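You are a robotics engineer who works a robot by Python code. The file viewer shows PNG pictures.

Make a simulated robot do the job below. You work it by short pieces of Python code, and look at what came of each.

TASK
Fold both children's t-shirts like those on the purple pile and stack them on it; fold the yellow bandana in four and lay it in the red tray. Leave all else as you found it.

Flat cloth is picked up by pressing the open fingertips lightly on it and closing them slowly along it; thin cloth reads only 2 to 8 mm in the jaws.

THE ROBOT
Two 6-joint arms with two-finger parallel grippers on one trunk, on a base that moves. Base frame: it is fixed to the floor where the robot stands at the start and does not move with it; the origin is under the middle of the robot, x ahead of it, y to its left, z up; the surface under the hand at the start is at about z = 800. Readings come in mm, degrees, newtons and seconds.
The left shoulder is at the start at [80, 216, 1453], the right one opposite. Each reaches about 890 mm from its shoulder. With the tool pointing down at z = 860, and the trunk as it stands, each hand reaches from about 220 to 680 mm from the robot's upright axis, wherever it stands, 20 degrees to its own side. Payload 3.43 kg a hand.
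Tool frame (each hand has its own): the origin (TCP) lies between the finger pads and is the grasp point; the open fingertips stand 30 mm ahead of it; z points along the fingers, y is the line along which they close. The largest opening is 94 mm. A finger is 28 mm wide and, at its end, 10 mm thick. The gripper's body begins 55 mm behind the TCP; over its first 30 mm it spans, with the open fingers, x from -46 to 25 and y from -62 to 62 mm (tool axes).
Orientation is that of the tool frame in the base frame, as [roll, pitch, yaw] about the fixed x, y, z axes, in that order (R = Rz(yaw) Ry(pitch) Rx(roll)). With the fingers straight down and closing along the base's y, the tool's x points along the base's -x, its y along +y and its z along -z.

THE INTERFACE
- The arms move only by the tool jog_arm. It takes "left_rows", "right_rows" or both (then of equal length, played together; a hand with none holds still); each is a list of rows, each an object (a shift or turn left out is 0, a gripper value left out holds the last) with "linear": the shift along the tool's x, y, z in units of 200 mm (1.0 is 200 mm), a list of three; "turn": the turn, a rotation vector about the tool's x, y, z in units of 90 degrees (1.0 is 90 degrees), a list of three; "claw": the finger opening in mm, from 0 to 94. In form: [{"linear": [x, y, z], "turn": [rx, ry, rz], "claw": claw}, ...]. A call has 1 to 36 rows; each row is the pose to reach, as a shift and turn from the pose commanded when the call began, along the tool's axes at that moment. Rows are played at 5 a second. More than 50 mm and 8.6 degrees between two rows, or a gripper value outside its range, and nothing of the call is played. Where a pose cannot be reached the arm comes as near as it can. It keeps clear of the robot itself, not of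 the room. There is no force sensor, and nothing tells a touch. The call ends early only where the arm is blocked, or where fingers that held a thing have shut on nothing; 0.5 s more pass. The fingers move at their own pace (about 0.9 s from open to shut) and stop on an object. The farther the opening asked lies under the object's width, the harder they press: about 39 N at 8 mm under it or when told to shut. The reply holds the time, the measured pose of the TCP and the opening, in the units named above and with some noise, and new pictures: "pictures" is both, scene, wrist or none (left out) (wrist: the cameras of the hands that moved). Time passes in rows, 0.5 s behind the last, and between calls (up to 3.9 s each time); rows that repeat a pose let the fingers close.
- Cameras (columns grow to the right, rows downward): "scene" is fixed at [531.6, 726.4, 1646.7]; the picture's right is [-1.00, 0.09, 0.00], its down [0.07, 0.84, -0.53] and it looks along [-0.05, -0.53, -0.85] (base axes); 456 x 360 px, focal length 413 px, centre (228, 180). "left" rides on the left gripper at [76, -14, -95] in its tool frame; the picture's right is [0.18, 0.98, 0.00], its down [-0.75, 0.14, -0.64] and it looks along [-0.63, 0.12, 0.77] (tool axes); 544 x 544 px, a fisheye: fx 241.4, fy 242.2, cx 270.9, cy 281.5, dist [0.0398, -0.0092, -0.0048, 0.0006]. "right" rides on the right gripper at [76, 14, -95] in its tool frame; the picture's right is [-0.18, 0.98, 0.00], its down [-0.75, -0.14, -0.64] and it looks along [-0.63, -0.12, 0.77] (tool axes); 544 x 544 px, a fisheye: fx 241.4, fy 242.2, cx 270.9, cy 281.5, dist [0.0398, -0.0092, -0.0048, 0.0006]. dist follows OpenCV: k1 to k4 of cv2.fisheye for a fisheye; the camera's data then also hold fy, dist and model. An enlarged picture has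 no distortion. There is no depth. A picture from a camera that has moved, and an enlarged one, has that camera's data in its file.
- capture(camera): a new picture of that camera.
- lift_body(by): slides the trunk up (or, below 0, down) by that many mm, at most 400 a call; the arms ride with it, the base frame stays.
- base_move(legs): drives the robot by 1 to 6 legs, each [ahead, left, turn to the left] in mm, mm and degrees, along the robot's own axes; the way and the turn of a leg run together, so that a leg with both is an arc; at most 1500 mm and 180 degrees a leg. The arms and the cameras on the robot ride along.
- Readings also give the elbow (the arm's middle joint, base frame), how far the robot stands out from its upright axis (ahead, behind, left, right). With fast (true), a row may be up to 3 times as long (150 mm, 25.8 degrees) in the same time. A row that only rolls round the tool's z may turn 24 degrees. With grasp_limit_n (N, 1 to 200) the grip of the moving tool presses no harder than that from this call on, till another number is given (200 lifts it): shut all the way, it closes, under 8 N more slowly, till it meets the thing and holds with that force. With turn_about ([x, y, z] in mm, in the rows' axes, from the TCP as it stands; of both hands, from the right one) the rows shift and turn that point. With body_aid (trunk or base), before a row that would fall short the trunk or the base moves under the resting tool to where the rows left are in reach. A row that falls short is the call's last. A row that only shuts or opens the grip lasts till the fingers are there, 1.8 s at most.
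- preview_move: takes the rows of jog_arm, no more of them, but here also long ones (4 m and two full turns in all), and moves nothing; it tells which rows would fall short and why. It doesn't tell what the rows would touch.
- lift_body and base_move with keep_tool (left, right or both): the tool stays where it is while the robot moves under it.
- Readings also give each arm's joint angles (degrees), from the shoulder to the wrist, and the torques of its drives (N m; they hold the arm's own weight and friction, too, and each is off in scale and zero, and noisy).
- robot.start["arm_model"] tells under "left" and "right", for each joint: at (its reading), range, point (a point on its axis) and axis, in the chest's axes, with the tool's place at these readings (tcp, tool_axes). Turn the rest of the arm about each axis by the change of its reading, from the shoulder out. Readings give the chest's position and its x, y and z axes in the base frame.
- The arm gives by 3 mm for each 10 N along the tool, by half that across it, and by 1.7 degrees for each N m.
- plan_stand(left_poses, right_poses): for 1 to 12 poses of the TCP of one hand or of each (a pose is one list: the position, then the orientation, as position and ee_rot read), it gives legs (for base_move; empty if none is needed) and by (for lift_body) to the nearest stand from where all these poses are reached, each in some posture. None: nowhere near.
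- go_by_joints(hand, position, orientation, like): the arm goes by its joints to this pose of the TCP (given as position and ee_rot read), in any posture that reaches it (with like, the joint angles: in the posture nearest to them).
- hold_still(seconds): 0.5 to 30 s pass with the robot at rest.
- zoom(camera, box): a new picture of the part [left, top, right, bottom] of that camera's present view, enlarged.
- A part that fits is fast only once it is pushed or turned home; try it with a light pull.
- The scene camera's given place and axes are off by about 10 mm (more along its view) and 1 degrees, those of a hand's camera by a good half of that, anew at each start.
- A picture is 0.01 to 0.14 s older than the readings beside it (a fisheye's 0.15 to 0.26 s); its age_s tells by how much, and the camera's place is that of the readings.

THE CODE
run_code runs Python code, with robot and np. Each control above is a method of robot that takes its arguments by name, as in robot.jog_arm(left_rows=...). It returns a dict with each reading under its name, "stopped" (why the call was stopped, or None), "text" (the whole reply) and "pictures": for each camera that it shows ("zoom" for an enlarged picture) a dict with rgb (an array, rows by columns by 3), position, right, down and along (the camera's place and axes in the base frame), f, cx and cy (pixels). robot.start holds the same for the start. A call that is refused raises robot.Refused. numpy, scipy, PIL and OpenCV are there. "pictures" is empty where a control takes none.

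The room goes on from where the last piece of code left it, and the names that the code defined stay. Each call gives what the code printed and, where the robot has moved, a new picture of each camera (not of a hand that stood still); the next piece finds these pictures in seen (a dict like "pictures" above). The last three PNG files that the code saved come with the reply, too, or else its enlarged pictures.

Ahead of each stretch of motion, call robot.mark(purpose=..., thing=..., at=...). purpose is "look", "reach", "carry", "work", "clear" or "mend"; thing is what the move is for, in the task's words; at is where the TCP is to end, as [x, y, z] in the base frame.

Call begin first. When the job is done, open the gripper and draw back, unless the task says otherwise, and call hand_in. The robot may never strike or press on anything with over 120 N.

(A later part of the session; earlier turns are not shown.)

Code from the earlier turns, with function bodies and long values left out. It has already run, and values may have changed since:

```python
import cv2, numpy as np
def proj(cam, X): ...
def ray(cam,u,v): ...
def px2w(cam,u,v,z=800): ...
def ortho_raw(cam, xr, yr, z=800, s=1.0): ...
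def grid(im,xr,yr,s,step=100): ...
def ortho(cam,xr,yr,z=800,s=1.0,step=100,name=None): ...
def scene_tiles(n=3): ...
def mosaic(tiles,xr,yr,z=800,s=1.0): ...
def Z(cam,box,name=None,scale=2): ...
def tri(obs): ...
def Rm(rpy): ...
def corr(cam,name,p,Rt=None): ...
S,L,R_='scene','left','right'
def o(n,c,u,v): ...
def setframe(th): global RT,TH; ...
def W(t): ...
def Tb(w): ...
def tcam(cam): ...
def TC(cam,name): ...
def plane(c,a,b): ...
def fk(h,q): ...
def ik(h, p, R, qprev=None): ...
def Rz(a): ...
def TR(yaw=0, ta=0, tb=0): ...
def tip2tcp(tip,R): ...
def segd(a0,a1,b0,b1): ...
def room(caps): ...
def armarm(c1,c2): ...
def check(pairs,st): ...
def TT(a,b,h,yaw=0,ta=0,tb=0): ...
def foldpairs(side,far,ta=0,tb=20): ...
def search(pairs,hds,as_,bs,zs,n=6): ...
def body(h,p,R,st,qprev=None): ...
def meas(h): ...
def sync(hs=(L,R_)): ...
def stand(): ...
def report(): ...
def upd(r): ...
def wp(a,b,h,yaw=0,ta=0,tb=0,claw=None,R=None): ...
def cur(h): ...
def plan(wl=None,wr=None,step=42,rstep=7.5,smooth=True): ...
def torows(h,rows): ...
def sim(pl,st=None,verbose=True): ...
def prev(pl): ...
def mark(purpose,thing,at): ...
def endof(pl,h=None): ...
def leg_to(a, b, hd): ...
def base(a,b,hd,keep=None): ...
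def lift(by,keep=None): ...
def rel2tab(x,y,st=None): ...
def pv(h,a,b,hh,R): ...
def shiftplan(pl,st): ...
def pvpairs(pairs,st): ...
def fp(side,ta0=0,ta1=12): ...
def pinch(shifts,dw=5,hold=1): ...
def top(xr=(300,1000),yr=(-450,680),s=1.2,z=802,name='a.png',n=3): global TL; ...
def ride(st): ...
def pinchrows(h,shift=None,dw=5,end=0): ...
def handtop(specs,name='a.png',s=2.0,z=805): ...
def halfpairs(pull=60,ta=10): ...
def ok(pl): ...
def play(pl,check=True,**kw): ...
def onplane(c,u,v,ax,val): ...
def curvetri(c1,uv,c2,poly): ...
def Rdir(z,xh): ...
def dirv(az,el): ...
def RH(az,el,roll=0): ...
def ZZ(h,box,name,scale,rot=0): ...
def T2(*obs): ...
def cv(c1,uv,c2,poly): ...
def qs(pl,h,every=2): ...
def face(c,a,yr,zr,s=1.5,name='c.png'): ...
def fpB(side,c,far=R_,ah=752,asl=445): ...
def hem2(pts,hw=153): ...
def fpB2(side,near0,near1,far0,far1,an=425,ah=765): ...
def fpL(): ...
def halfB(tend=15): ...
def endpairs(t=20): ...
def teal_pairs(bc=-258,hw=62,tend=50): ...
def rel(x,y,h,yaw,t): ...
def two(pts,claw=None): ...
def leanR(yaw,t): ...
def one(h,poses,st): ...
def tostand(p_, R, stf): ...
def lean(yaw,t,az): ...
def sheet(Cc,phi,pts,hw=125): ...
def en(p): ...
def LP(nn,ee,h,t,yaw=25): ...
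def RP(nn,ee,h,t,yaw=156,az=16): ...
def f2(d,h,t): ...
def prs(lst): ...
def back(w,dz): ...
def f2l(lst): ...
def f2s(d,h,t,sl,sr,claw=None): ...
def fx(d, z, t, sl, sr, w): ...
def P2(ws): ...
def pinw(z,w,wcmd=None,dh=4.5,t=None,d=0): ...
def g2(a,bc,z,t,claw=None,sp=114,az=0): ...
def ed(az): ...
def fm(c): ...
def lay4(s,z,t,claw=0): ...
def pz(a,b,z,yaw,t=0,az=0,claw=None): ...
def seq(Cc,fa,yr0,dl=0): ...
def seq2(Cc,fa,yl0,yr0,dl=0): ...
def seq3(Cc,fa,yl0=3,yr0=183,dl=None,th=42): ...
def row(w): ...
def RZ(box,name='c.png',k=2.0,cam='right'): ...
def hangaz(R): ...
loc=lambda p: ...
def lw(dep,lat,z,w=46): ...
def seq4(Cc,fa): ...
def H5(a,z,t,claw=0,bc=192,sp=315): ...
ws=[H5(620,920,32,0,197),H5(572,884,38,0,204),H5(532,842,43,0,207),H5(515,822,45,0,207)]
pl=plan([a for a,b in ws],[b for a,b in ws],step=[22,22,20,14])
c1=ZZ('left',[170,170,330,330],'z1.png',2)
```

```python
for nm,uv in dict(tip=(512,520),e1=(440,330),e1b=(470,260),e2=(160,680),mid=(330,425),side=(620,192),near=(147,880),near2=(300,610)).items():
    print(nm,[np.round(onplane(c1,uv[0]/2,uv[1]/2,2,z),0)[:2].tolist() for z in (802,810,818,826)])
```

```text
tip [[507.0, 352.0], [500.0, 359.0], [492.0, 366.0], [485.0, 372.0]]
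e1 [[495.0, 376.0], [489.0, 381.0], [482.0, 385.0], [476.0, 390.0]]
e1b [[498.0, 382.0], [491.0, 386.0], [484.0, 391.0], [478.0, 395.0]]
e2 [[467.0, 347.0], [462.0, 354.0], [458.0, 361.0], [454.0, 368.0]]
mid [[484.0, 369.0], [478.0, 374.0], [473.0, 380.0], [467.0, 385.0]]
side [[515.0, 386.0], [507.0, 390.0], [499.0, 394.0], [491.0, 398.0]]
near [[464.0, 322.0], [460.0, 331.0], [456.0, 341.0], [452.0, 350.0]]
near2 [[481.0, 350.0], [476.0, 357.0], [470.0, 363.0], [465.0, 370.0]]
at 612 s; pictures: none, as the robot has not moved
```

```python
def lowf(h,a,b,z,t,w,wc=None):
    y=np.array([np.cos(np.radians(t)),0,np.sin(np.radians(t))])
    return (np.array([a,b,z],float)+(w/2+10)*y, lean(-90 if h==L else 90,t,0), w if wc is None else wc)
wl=[lowf(L,501,366,804.7,45,6.3,0)]; wr=[lowf(R_,491,49.5,807,45,1.7,0)]
pl=plan(wl,wr,step=8); mark('work','yellow bandana',endof(pl,L)); play(pl)
wl=[lowf(L,501,366,804.7,45,16),lowf(L,501,366,804.7,45,26),lowf(L,501,366,804.7,45,26),lowf(L,480,370,804.7,45,26),lowf(L,450,381,805,45,26),lowf(L,425,386,835,42,30)]
wr=[lowf(R_,491,49.5,807,45,14),lowf(R_,491,49.5,807,45,26),lowf(R_,491,49.5,807,45,26),lowf(R_,472,48,808,45,26),lowf(R_,445,46,812,45,26),lowf(R_,425,44,838,42,30)]
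print(check(P2(list(zip(wl,wr))),stand()))
pl=plan(wl,wr,step=[5,5,5,9,10,20]); mark('clear','yellow bandana',endof(pl,L)); play(pl); report()
top((380,730),(-30,450),2,803,'t1.png')
handtop([(L,(420,700),(190,420)),(R_,(420,700),(0,230))],'t2.png',2.4,803)
```

```text
(np.float64(41.2), 70, 'table/3', 227)
t 617.1 stand [-4.6900e+01  1.9240e+02  1.0000e-01  1.4782e+03] stopped None
  left tip [445.5 385.9 850.9] err [ 2.  -0.2 -0.7] ang 0.2 open 30.2 q [-5.0, -14.0, 0.0, 94.0, -6.0, -38.0, -82.0] tq [-1.67, 7.17, -0.96, 5.52, -0.12, 1.26, -0.15]
  right tip [446.1  43.1 854.3] err [ 2.6 -0.8 -0.4] ang 0.1 open 29.8 q [-14.0, -13.0, 0.0, 94.0, -15.0, -41.0, -68.0] tq [-0.3, 5.36, 0.08, 9.69, -0.04, 0.86, 0.16]
at 617 s; pictures: scene, right, left, t1.png, t2.png
```

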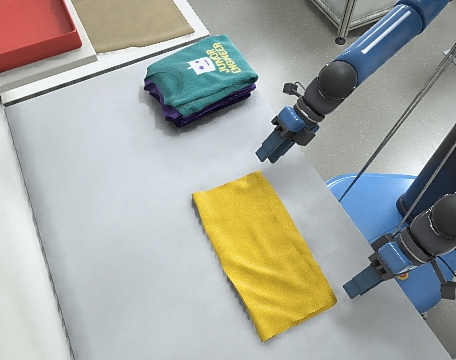

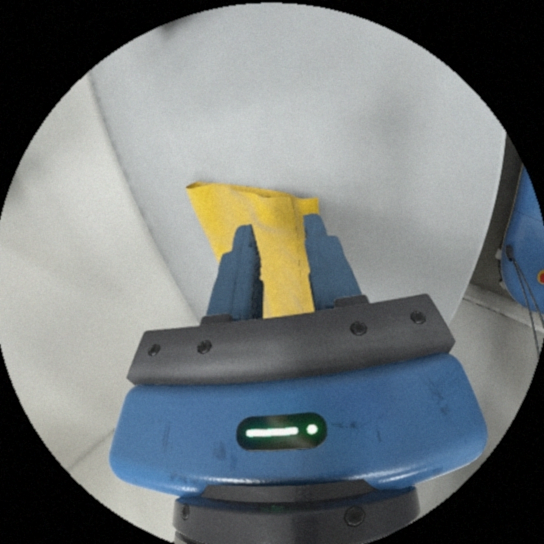

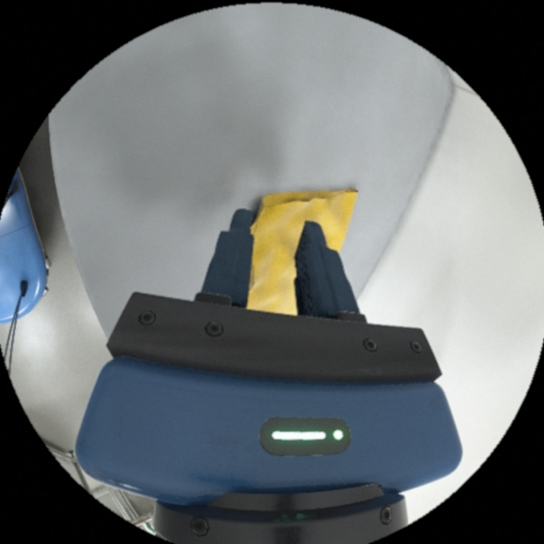

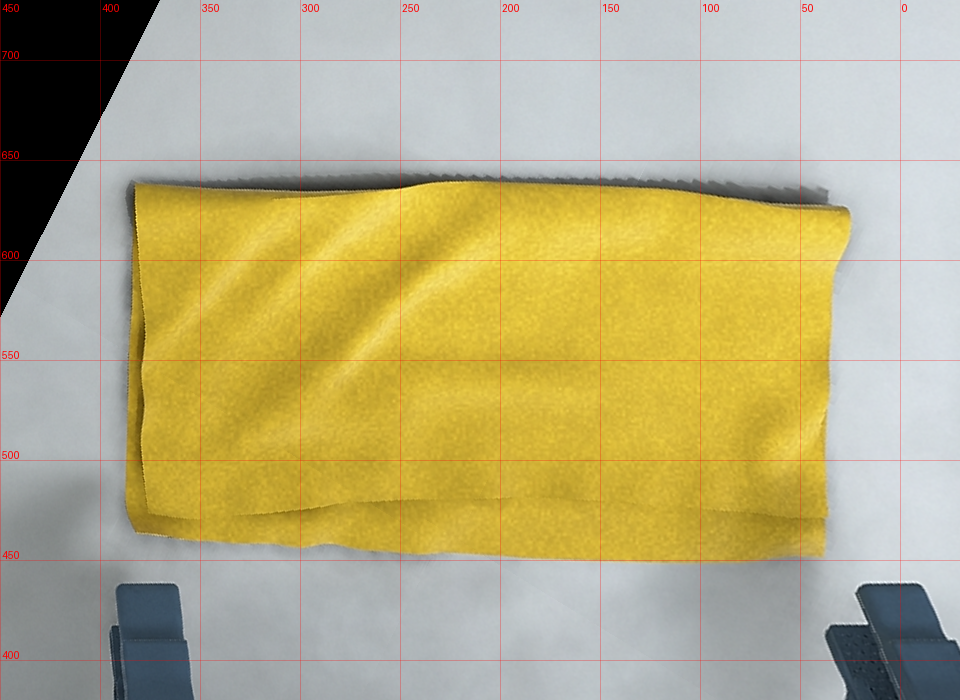

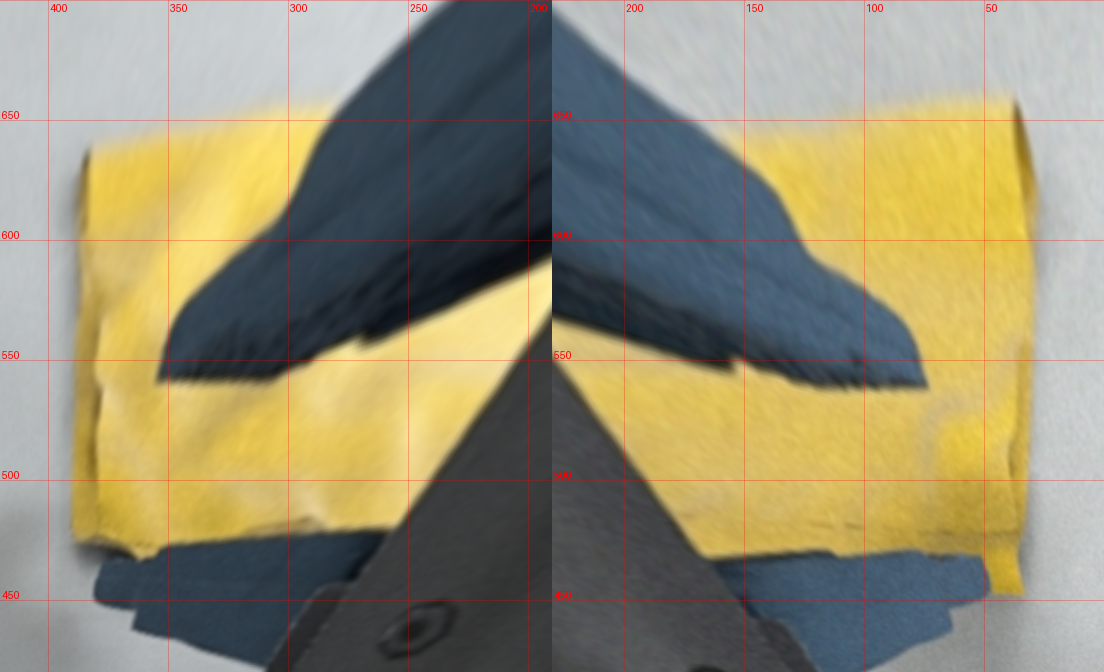

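```python
pp=[g2(556,210,z,0,50,sp=154,az=90) for z in (798,860,1000)]
print(pp[0][0][0],pp[0][1][0])
for st in [(90,-20,35,1478),(80,20,30,1478),(90,0,35,1478),(90,0,40,1478),(90,-30,45,1478),(80,40,25,1478),(60,0,35,1478),(80,0,30,1478)]:
    print(st,[check(P2([p]),np.array(st,float)) for p in pp])
```

```text
[479. 210. 798.] [633. 210. 798.]
(90, -20, 35, 1478) [(np.float64(6.3), 96, 'table/3', 41), (np.float64(22.0), 158, 'table/3', 31), (np.float64(1.5), 225, 'back wall/5', 28)]
(80, 20, 30, 1478) [(np.float64(6.7), 96, 'table/3', 36), (np.float64(21.2), 158, 'table/3', 24), (np.float64(1.0), 225, 'back wall/5', 21)]
(90, 0, 35, 1478) [(np.float64(16.8), 96, 'table/3', 36), (np.float64(19.4), 158, 'table/3', 27), (np.float64(1.5), 225, 'back wall/5', 25)]
(90, 0, 40, 1478) [(np.float64(15.2), 96, 'table/3', 33), (np.float64(15.2), 158, 'table/3', 26), (np.float64(2.9), 225, 'back wall/5', 24)]
(90, -30, 45, 1478) [(np.float64(14.7), 96, 'table/3', 36), (np.float64(14.7), 158, 'table/3', 29), (np.float64(3.5), 225, 'back wall/5', 27)]
(80, 40, 25, 1478) [(np.float64(1.6), 96, 'table/3', 37), (np.float64(23.0), 158, 'table/3', 22), (np.float64(-0.1), 225, 'back wall/5', 18)]
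(60, 0, 35, 1478) [(np.float64(0.3), 96, 'table/3', 39), (np.float64(19.5), 158, 'table/3', 25), (np.float64(3.8), 225, 'back wall/5', 20)]
(80, 0, 30, 1478) [(np.float64(-3.5), 96, 'table/3', 45), (np.float64(23.8), 158, 'table/3', 28), (np.float64(0.9), 225, 'back wall/5', 24)]
at 617 s; pictures: none, as the robot has not moved
```

```python
mark('reach','yellow bandana',(479,210,860))
r=base(90,0,35); report()
def CPN(z,w,aL=478,aR=633,b=210,roll=3): return (np.array([aL,b,z],float),lean(0,roll,0),w),(np.array([aR,b,z],float),lean(180,0,0),w)
ws=[CPN(868,50,470,633,222),CPN(835,50)]
pl=plan([a for a,b in ws],[b for a,b in ws],step=[40,20]); w=sim(pl); print(ok(pl))
```

```text
t 619.0 stand [ 9.2200e+01 -1.3000e+00  3.5400e+01  1.4782e+03] stopped None
  left tip [380.9 441.7 850.7] err [0. 0. 0.] ang 0.0 open 30.2 q [-5.0, -14.0, 0.0, 94.0, -6.0, -38.0, -82.0] tq [-1.87, 6.83, -1.2, 5.69, -0.05, 1.25, -0.2]
  right tip [579.6 162.4 853.4] err [0. 0. 0.] ang 0.0 open 29.8 q [-14.0, -13.0, 0.0, 93.0, -15.0, -41.0, -68.0] tq [-0.71, 4.76, -0.18, 9.42, 0.03, 0.76, 0.15]
12 rows {'reach': (19.2, 'left', 11, 'j1'), 'room': (121, 'left', 0, 'table/3'), 'arms': (40, 10), 'dq': (12.8, 'left', 1)}
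True
at 619 s; pictures: scene, right, left
```

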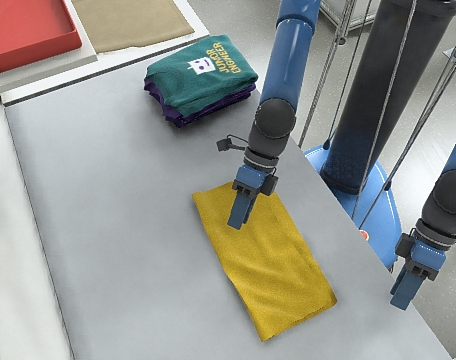

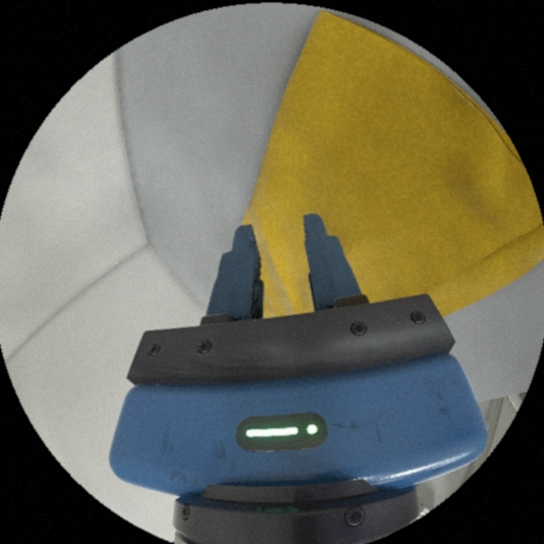

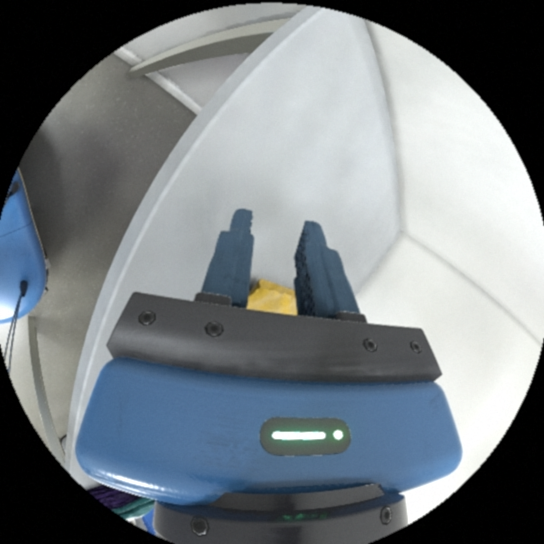

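```python
mark('reach','yellow bandana',endof(pl,L)); play(pl); report()
handtop([(L,(420,560),(130,290)),(R_,(560,700),(130,290))],'t2.png',3.6,802.5)
top((380,730),(-30,450),2,803,'t1.png')
```

```text
t 622.5 stand [ 8.9700e+01 -3.0000e-01  3.5400e+01  1.4782e+03] stopped None
  left tip [477.5 210.5 835.2] err [-0.5  0.5  0.2] ang 0.0 open 48.3 q [-37.0, 14.0, 0.0, 71.0, -0.0, -82.0, 2.0] tq [-1.9, 18.34, -1.13, 5.4, 0.03, 0.11, -0.12]
  right tip [631.8 210.4 835.8] err [-1.3  0.4  0.8] ang 0.2 open 50.8 q [-9.0, 24.0, 0.0, 56.0, -0.0, -80.0, -136.0] tq [-0.7, 15.71, -0.16, 8.38, 0.19, -0.03, 0.18]
at 623 s; pictures: scene, right, left, t2.png, t1.png
```

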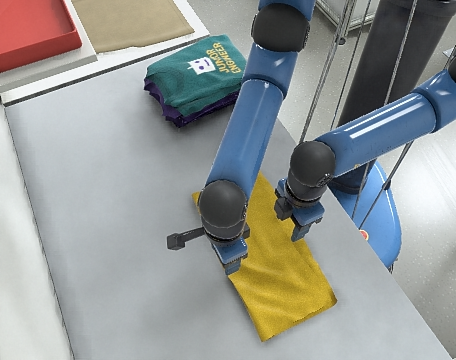

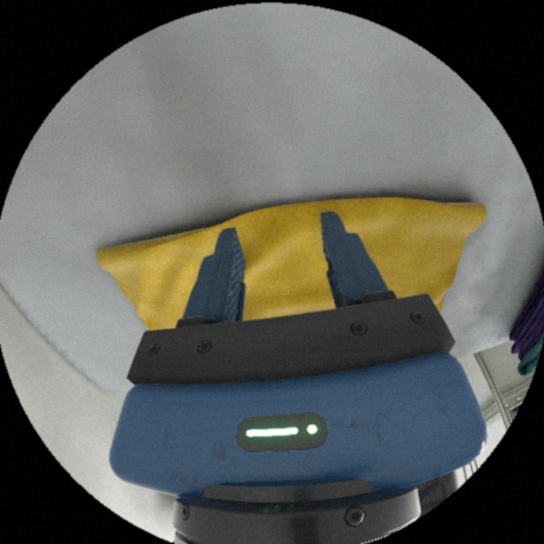

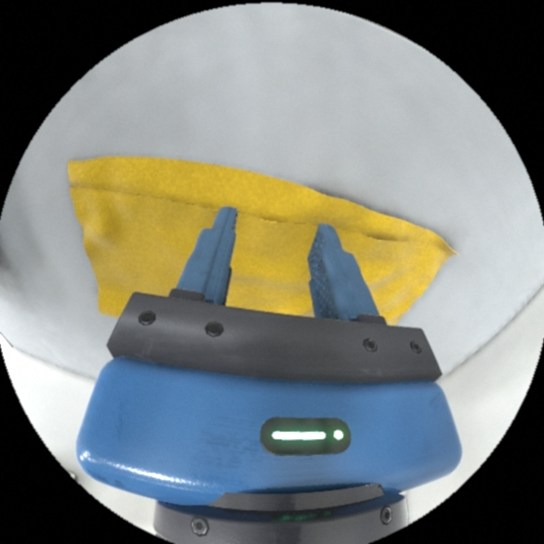

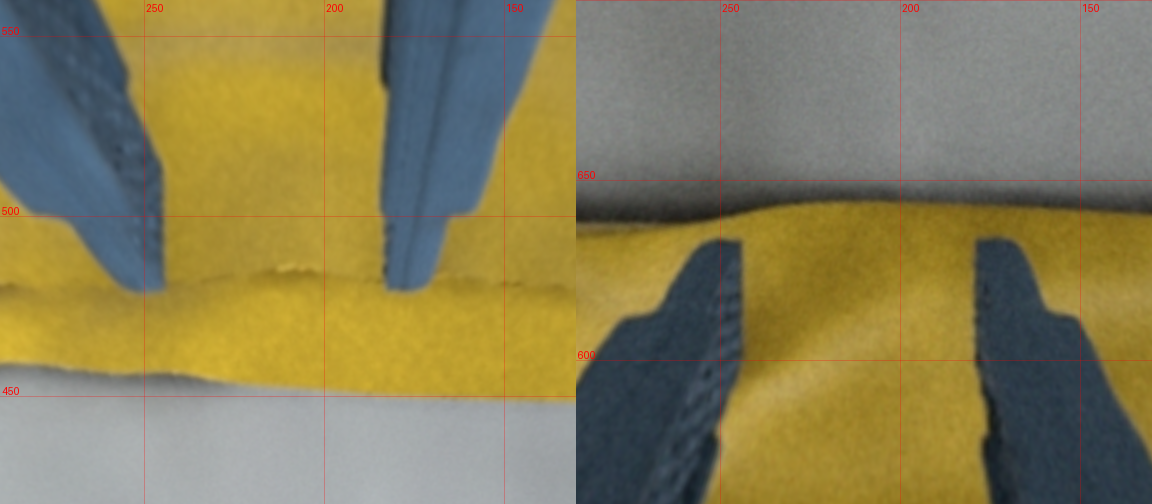

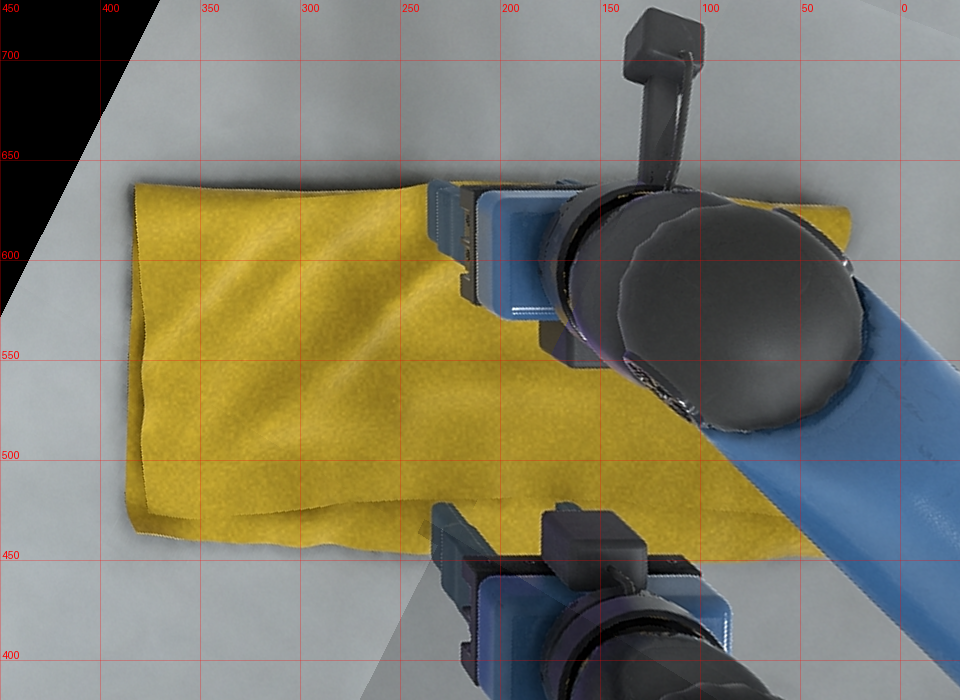

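```python
ws=[CPN(810,50,481,633,210.5),CPN(797.3,50,481,633,210.5),CPN(797.3,50,481,633,210.5)]
pl=plan([a for a,b in ws],[b for a,b in ws],step=[14,6,6]); mark('reach','yellow bandana',endof(pl,L)); play(pl); report()
c1=ZZ('left',[170,140,390,320],'z1.png',1.5); c2=ZZ('right',[170,140,390,320],'z2.png',1.5)
```

```text
t 625.2 stand [ 8.7600e+01 -1.2000e+00  3.5400e+01  1.4782e+03] stopped None
  left tip [481.6 210.3 801.7] err [ 0.5 -0.2  4.4] ang 0.1 open 49.4 q [-37.0, 16.0, 0.0, 61.0, -0.0, -74.0, 1.0] tq [-2.14, 13.7, -1.18, 3.35, -0.03, 0.5, -0.1]
  right tip [631.6 211.6 801.5] err [-1.5  1.2  4.2] ang 0.2 open 50.0 q [-9.0, 28.0, 0.0, 42.0, -0.0, -70.0, -136.0] tq [-0.65, 13.73, -0.05, 6.13, 0.21, 0.36, 0.2]
at 625 s; pictures: scene, right, left, z1.png, z2.png
```

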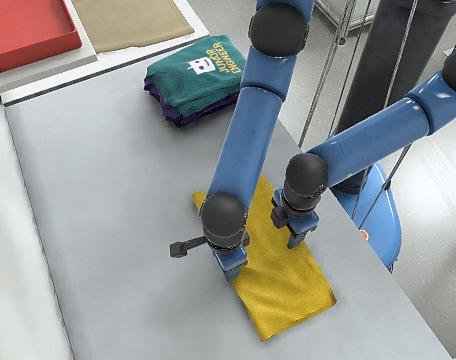

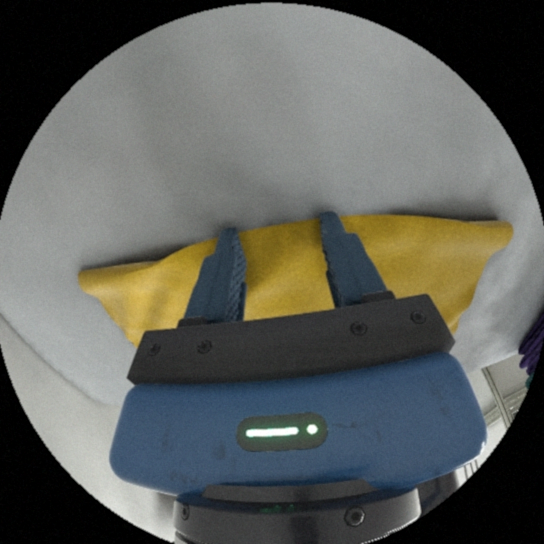

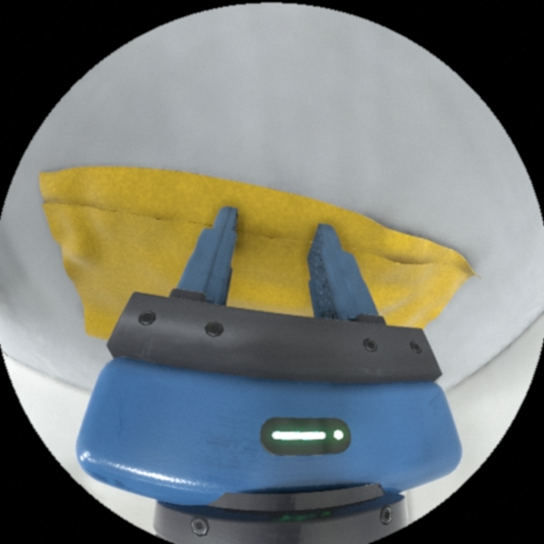

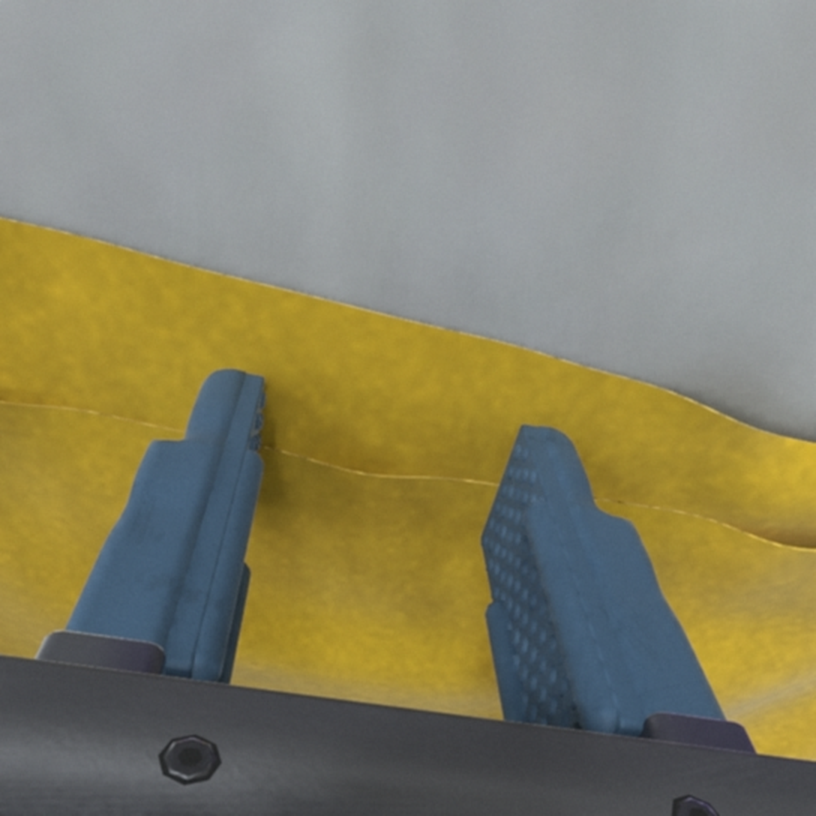

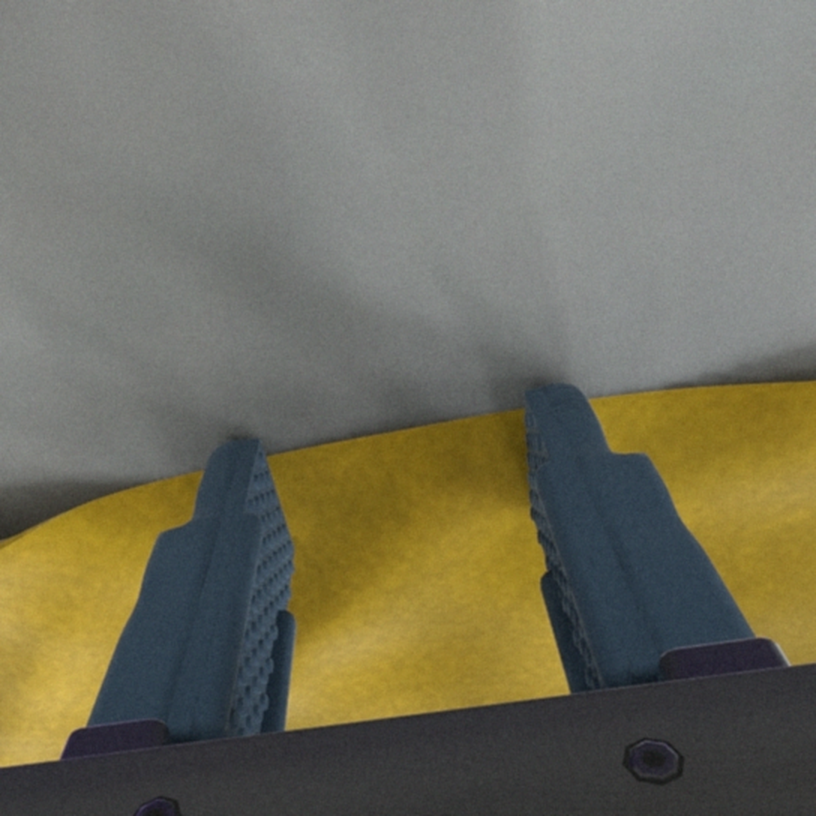

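```python
mark('work','yellow bandana',(481,210.5,828))
pinch({L:None,R_:None},dw=5); report()
c1=ZZ('left',[170,140,390,320],'z1.png',1.5); c2=ZZ('right',[170,140,390,320],'z2.png',1.5)
top((380,730),(-30,450),2,803,'t1.png')
```

```text
t 634.0 stand [ 8.8000e+01 -1.3000e+00  3.5400e+01  1.4782e+03] stopped None
  left tip [482.  210.2 801.9] err [ 0.8 -0.3  4.5] ang 0.5 open 4.2 q [-37.0, 16.0, 0.0, 61.0, -0.0, -74.0, 2.0] tq [-2.15, 11.92, -1.26, 2.59, 0.12, -0.48, -0.12]
  right tip [631.5 211.5 801.6] err [-1.5  0.9  4.3] ang 0.1 open 4.4 q [-9.0, 28.0, 0.0, 42.0, 0.0, -71.0, -136.0] tq [-1.25, 13.64, -0.22, 5.87, 0.2, 0.55, 0.21]
at 634 s; pictures: scene, right, left, z1.png, z2.png, t1.png
```

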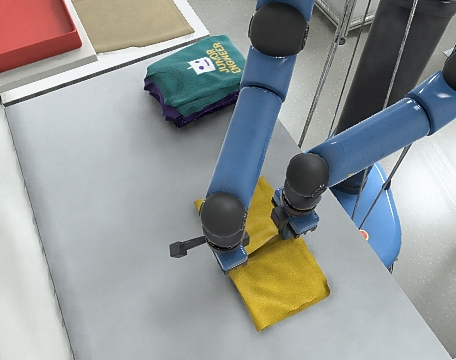

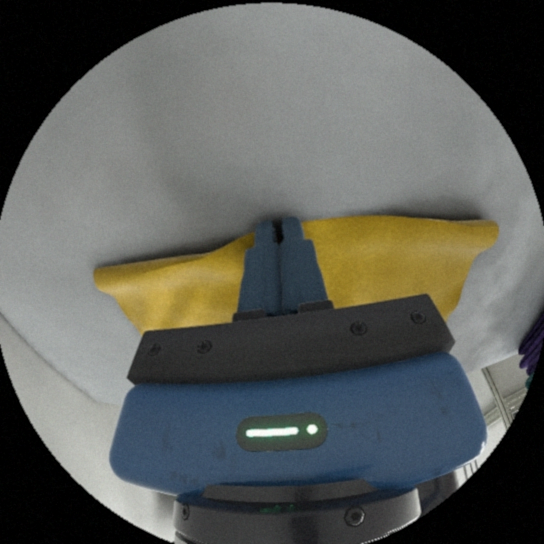

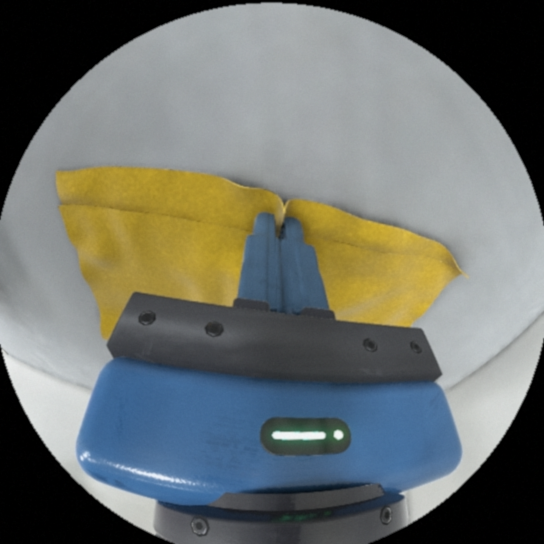

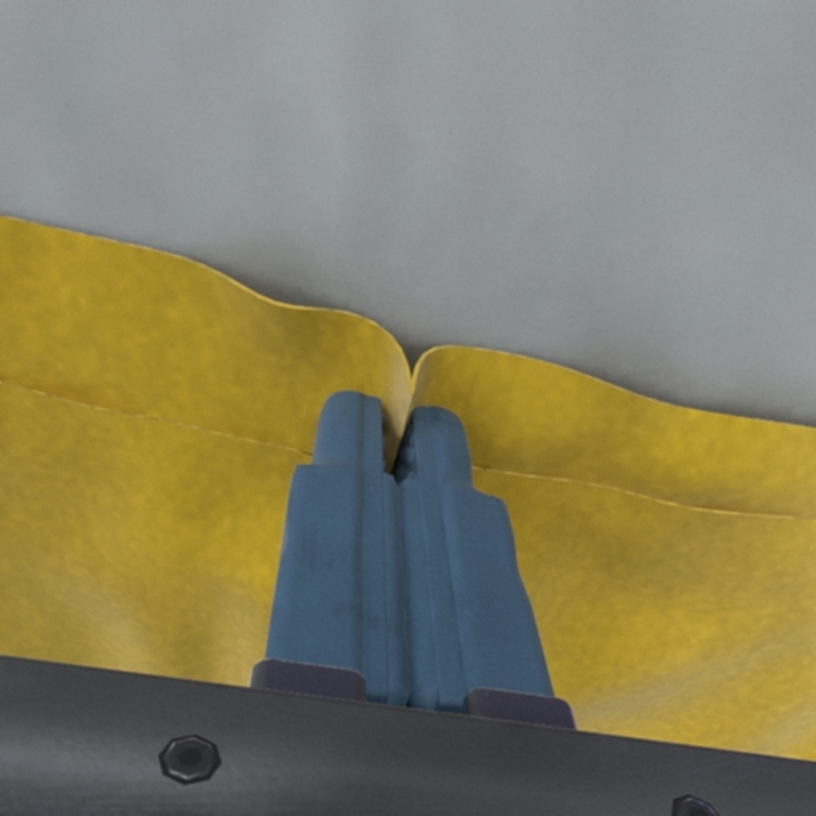

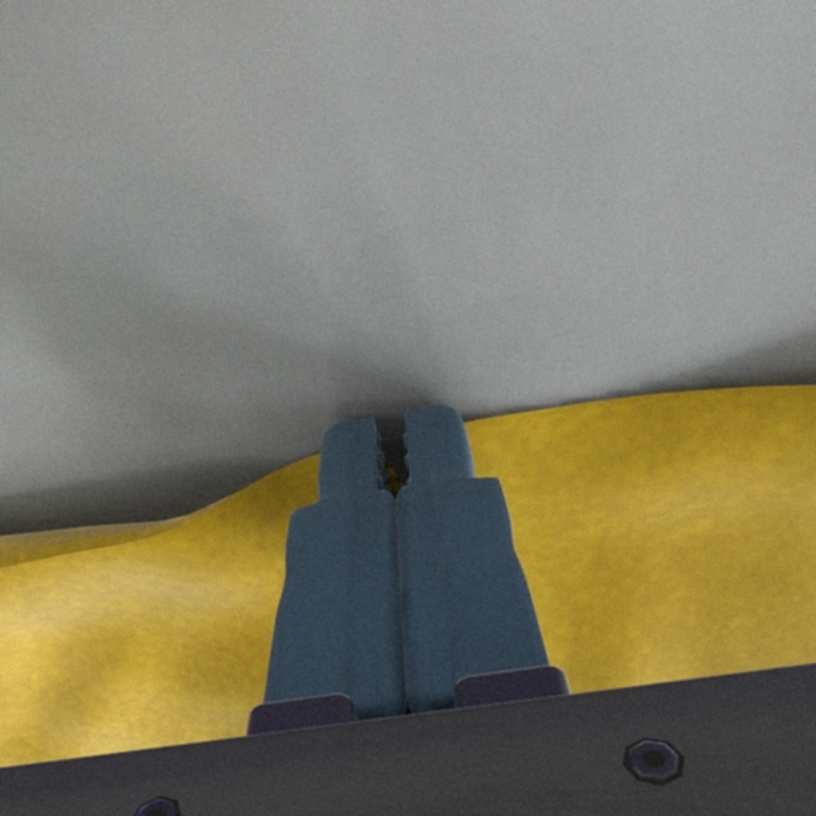

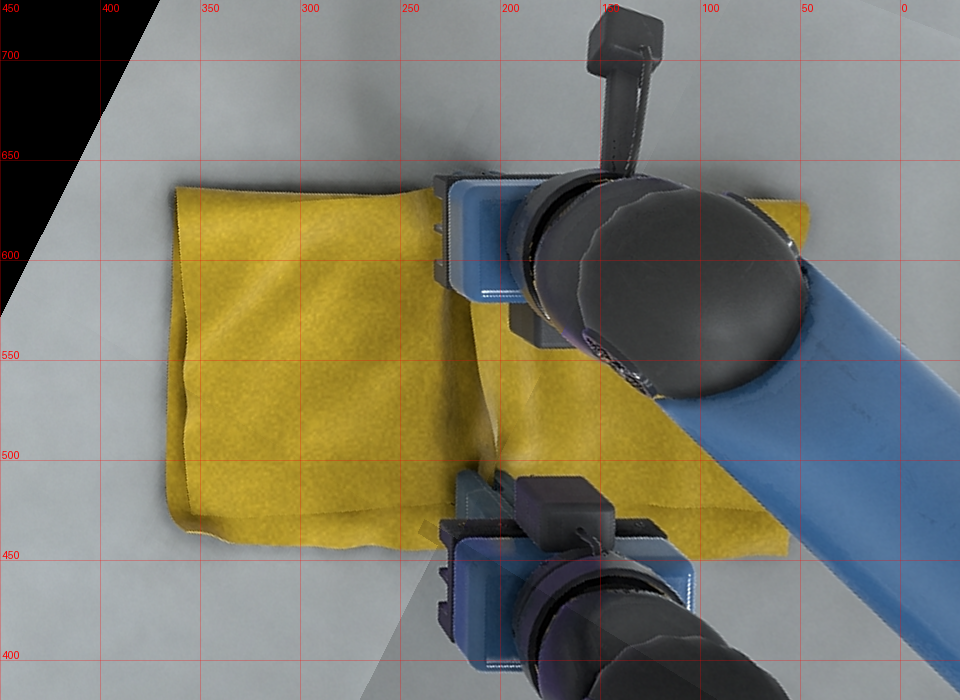

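```python
ws=[CPN(812,0,481,633,210.5),CPN(855,0,481,633,210.5)]
pl=plan([a for a,b in ws],[b for a,b in ws],step=[8,15]); mark('work','yellow bandana',endof(pl,L)); play(pl); report()
c1=ZZ('left',[110,90,450,330],'z1.png',1.7); c2=ZZ('right',[110,90,450,330],'z2.png',1.7)
top((380,730),(-30,450),2,803,'t1.png')
```

```text
t 635.6 stand [ 8.9600e+01 -3.0000e-01  3.5400e+01  1.4782e+03] stopped None
  left tip [480.6 210.5 855.5] err [-0.5  0.   0.5] ang 0.1 open 3.6 q [-37.0, 14.0, 0.0, 75.0, -0.0, -86.0, 1.0] tq [-1.22, 18.74, -1.08, 5.36, 0.05, 0.11, -0.18]
  right tip [631.4 210.7 855.8] err [-1.6  0.2  0.8] ang 0.1 open 1.7 q [-9.0, 23.0, 0.0, 61.0, 0.0, -84.0, -136.0] tq [-0.41, 16.44, 0.08, 8.51, 0.15, 0.07, 0.15]
at 636 s; pictures: scene, right, left, z1.png, z2.png, t1.png
```

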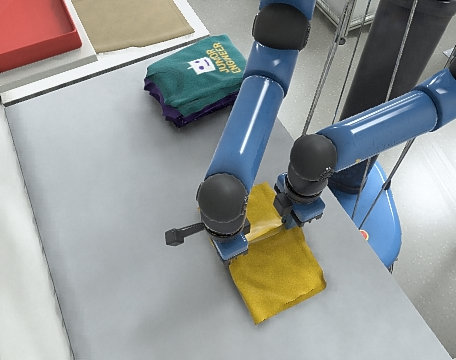

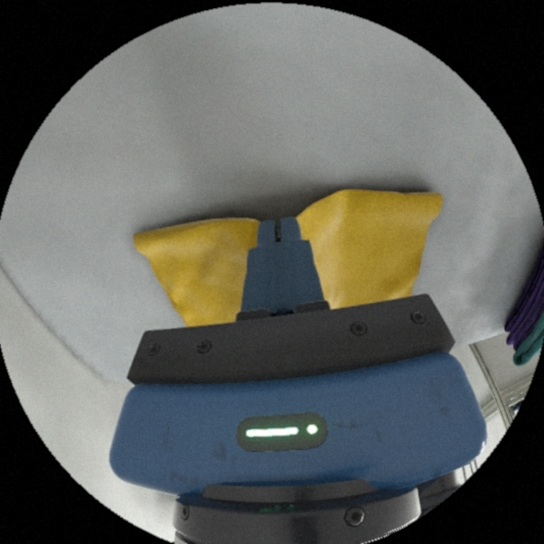

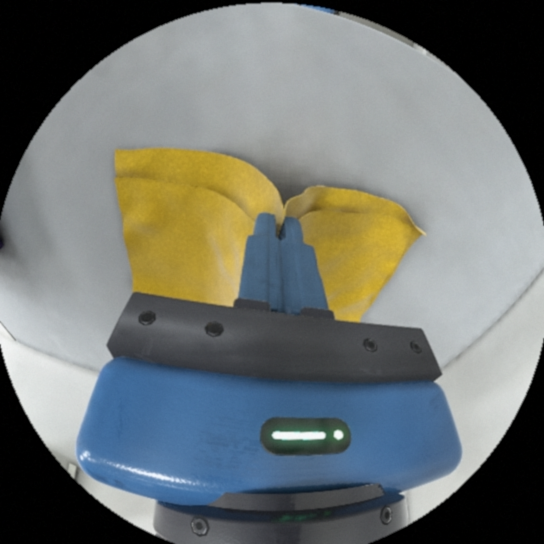

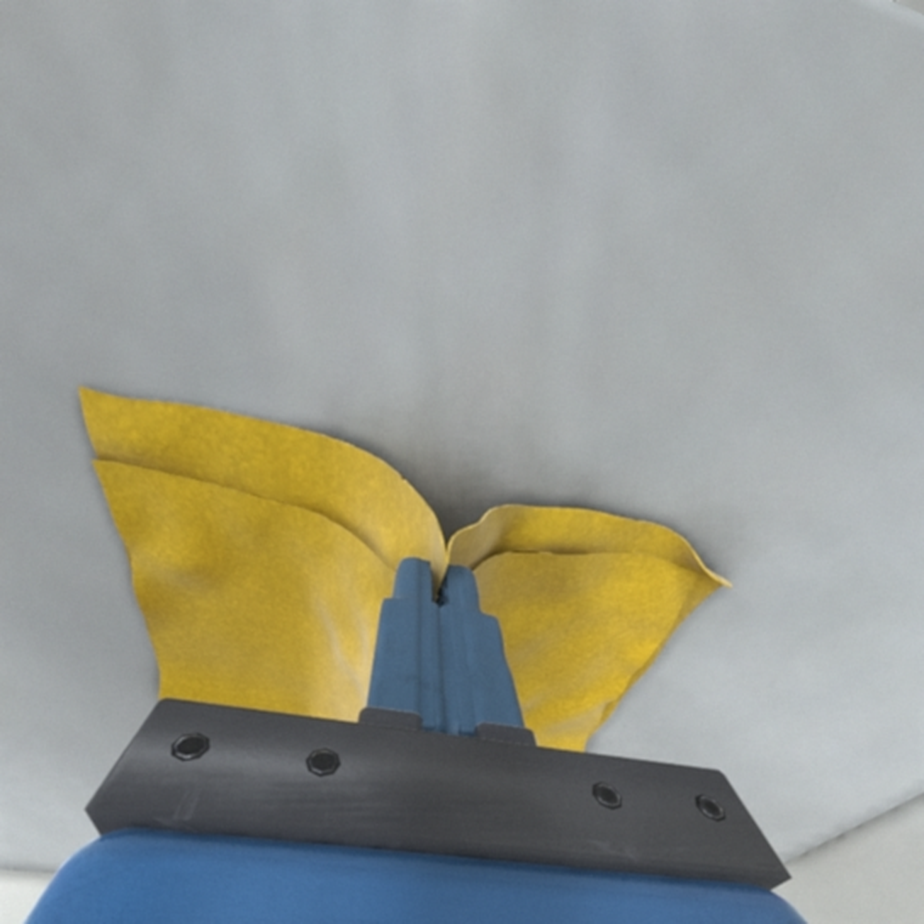

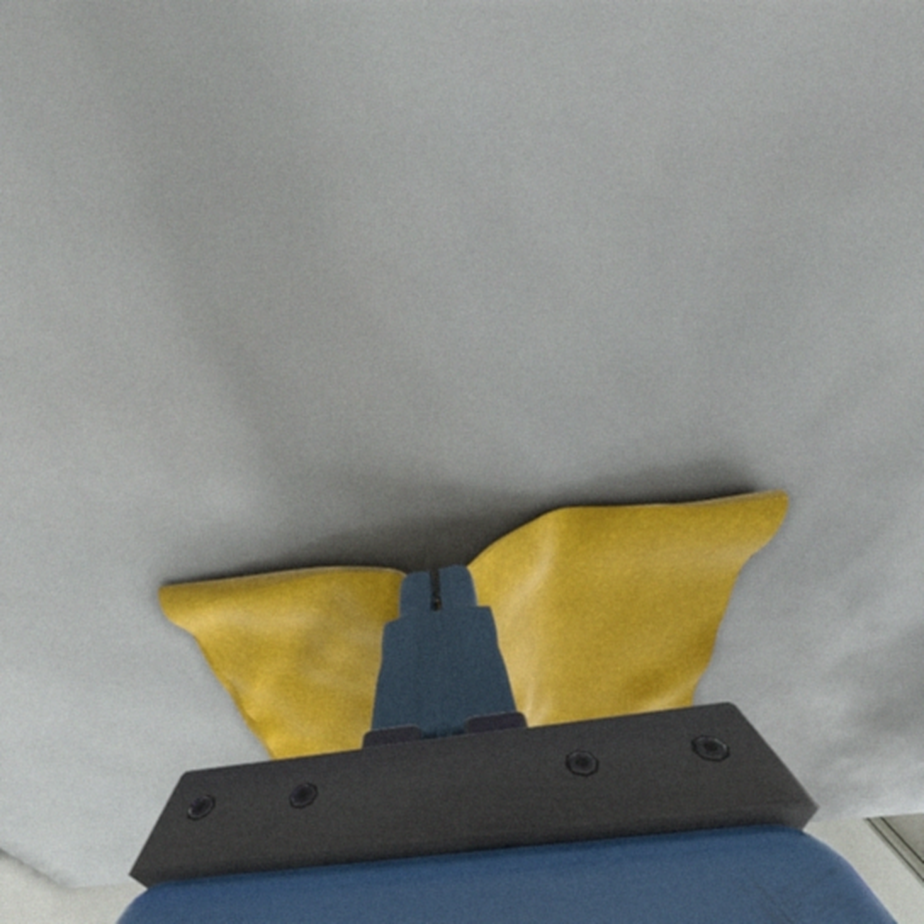

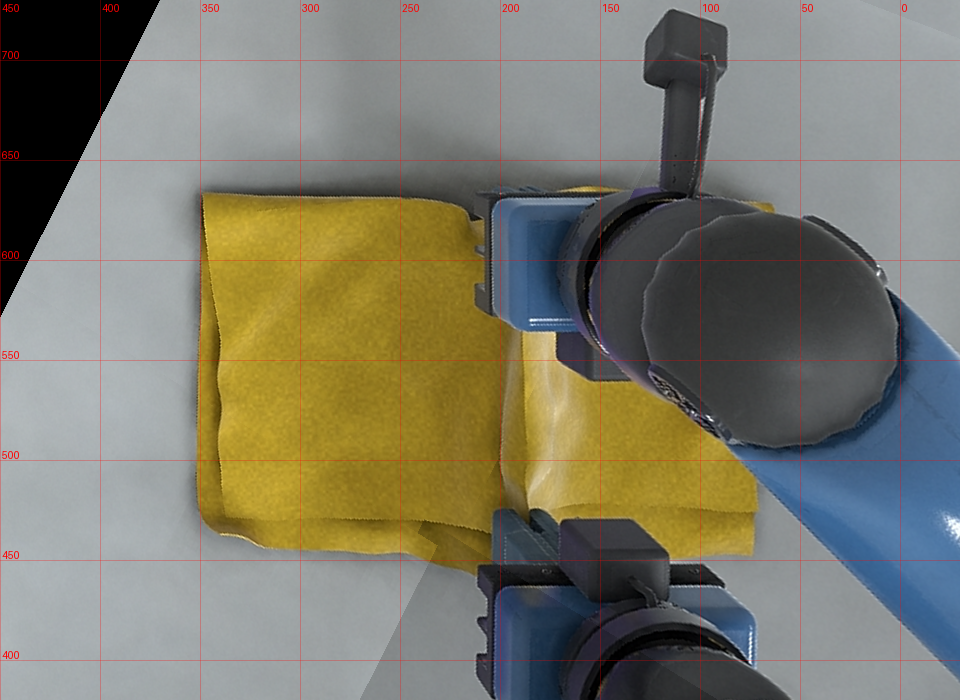

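```python
s_=stand(); hd=s_[2]
def rel(f,l,z,t,daz=0,sp=152):
    p=np.array([s_[0],s_[1],0])+Rz(hd)@np.array([f,l,0]); return g2(p[0],p[1],z,t,0,sp=sp,az=hd+daz)
ws=[CPN(950,0,481,633,210.5,roll=2),g2(558,214,1000,5,0,sp=152,az=87)]
pl=plan([a for a,b in ws],[b for a,b in ws],step=[20,20]); sim(pl); print(ok(pl))
ws2=ws+[g2(575,260,1110,25,0,sp=152,az=62),rel(630,-10,1260,46,4),rel(685,0,1360,55)]
pl2=plan([a for a,b in ws2],[b for a,b in ws2],step=[20,20,30,35,30],rstep=6); sim(pl2)
for st in [(15,-258,0,1478),(30,-258,0,1478),(45,-258,0,1478),(15,-258,0,1500)]:
    print(st,[check(P2([g2(a,-258,z,t,0,sp=152)]),np.array(st,float)) for a,z,t in [(700,1360,55),(915,1345,55),(915,1300,55),(860,1215,48),(790,1170,40),(760,1230,40)]])
```

```text
8 rows {'reach': (2.1, 'left', 7, 'j6'), 'room': (173, 'left', 0, 'table/3'), 'arms': (27, 6), 'dq': (4.2, 'right', 1)}
True
24 rows {'reach': (-1.1, 'left', 10, 'j6'), 'room': (164, 'left', 23, 'left wall/5'), 'arms': (27, 6), 'dq': (6.9, 'left', 13)}
(15, -258, 0, 1478) [(np.float64(15.0), 129, 'shelf/6', 62), (np.float64(36.7), 42, 'back wall/6', 62), (np.float64(35.2), 42, 'back wall/6', 62), (np.float64(42.7), -17, 'shelf/6', 62), (np.float64(35.1), -20, 'shelf/6', 62), (np.float64(23.4), -1, 'shelf/6', 62)]
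(30, -258, 0, 1478) [(np.float64(13.1), 129, 'shelf/6', 62), (np.float64(43.2), 42, 'back wall/6', 62), (np.float64(43.2), 42, 'back wall/6', 62), (np.float64(42.4), -17, 'shelf/6', 62), (np.float64(33.1), -20, 'shelf/6', 62), (np.float64(21.4), -1, 'shelf/6', 62)]
(45, -258, 0, 1478) [(np.float64(11.3), 129, 'shelf/6', 62), (np.float64(42.9), 42, 'back wall/6', 62), (np.float64(42.9), 42, 'back wall/6', 62), (np.float64(42.0), -17, 'shelf/6', 62), (np.float64(31.1), -20, 'shelf/6', 62), (np.float64(19.6), -1, 'shelf/6', 62)]
(15, -258, 0, 1500) [(np.float64(17.8), 129, 'shelf/6', 62), (np.float64(36.3), 42, 'back wall/6', 62), (np.float64(33.4), 42, 'back wall/6', 62), (np.float64(42.7), -17, 'shelf/6', 62), (np.float64(38.1), -20, 'shelf/6', 62), (np.float64(26.1), -1, 'shelf/6', 62)]
at 636 s; pictures: scene
```

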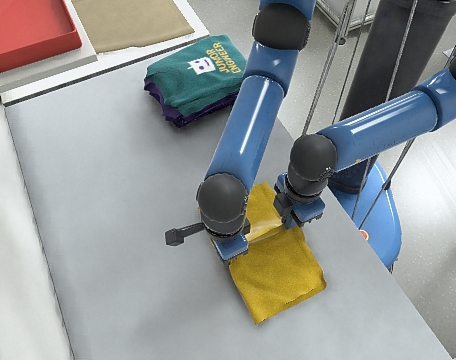

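```python
ws=[CPN(935,0,481,633,210.5,roll=2),g2(562,220,995,11,0,sp=152,az=80)]
ws2=ws+[g2(585,268,1095,31,0,sp=152,az=56),rel(635,-10,1260,48,3),rel(685,0,1360,55)]
pl2=plan([a for a,b in ws2],[b for a,b in ws2],step=[20,20,30,35,30],rstep=6); sim(pl2)
pl=plan([a for a,b in ws],[b for a,b in ws],step=[16,16],rstep=4); w=sim(pl)
if w['reach'][0]>3 and ok(pl):
    mark('work','yellow bandana',endof(pl,L)); play(pl); report()
    c1=ZZ('left',[150,110,410,330],'z1.png',1.7); c2=ZZ('right',[150,110,410,330],'z2.png',1.7); c3=ZZ('scene',[160,170,340,320],'z3.png',2)
```

```text
25 rows {'reach': (4.5, 'left', 9, 'j6'), 'room': (164, 'left', 24, 'left wall/5'), 'arms': (28, 5), 'dq': (6.2, 'left', 14)}
11 rows {'reach': (4.9, 'left', 10, 'j6'), 'room': (167, 'right', 0, 'table/3'), 'arms': (28, 6), 'dq': (3.8, 'right', 6)}
t 638.5 stand [ 8.9600e+01 -1.0000e-01  3.5400e+01  1.4782e+03] stopped None
  left tip [486.5 233.7 995.2] err [-0.8  0.5  0.2] ang 0.2 open 3.6 q [-40.0, 17.0, 0.0, 95.0, -12.0, -110.0, -10.0] tq [-2.15, 19.64, -1.12, 5.14, -0.18, 0.01, -0.08]
  right tip [634.9 206.7 995.4] err [-2.   0.1  0.5] ang 0.4 open 1.7 q [-5.0, 18.0, 0.0, 94.0, 7.0, -103.0, -128.0] tq [-0.59, 14.69, 0.07, 8.79, 0.21, 0.25, 0.12]
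at 639 s; pictures: scene, right, left, z1.png, z2.png, z3.png
```

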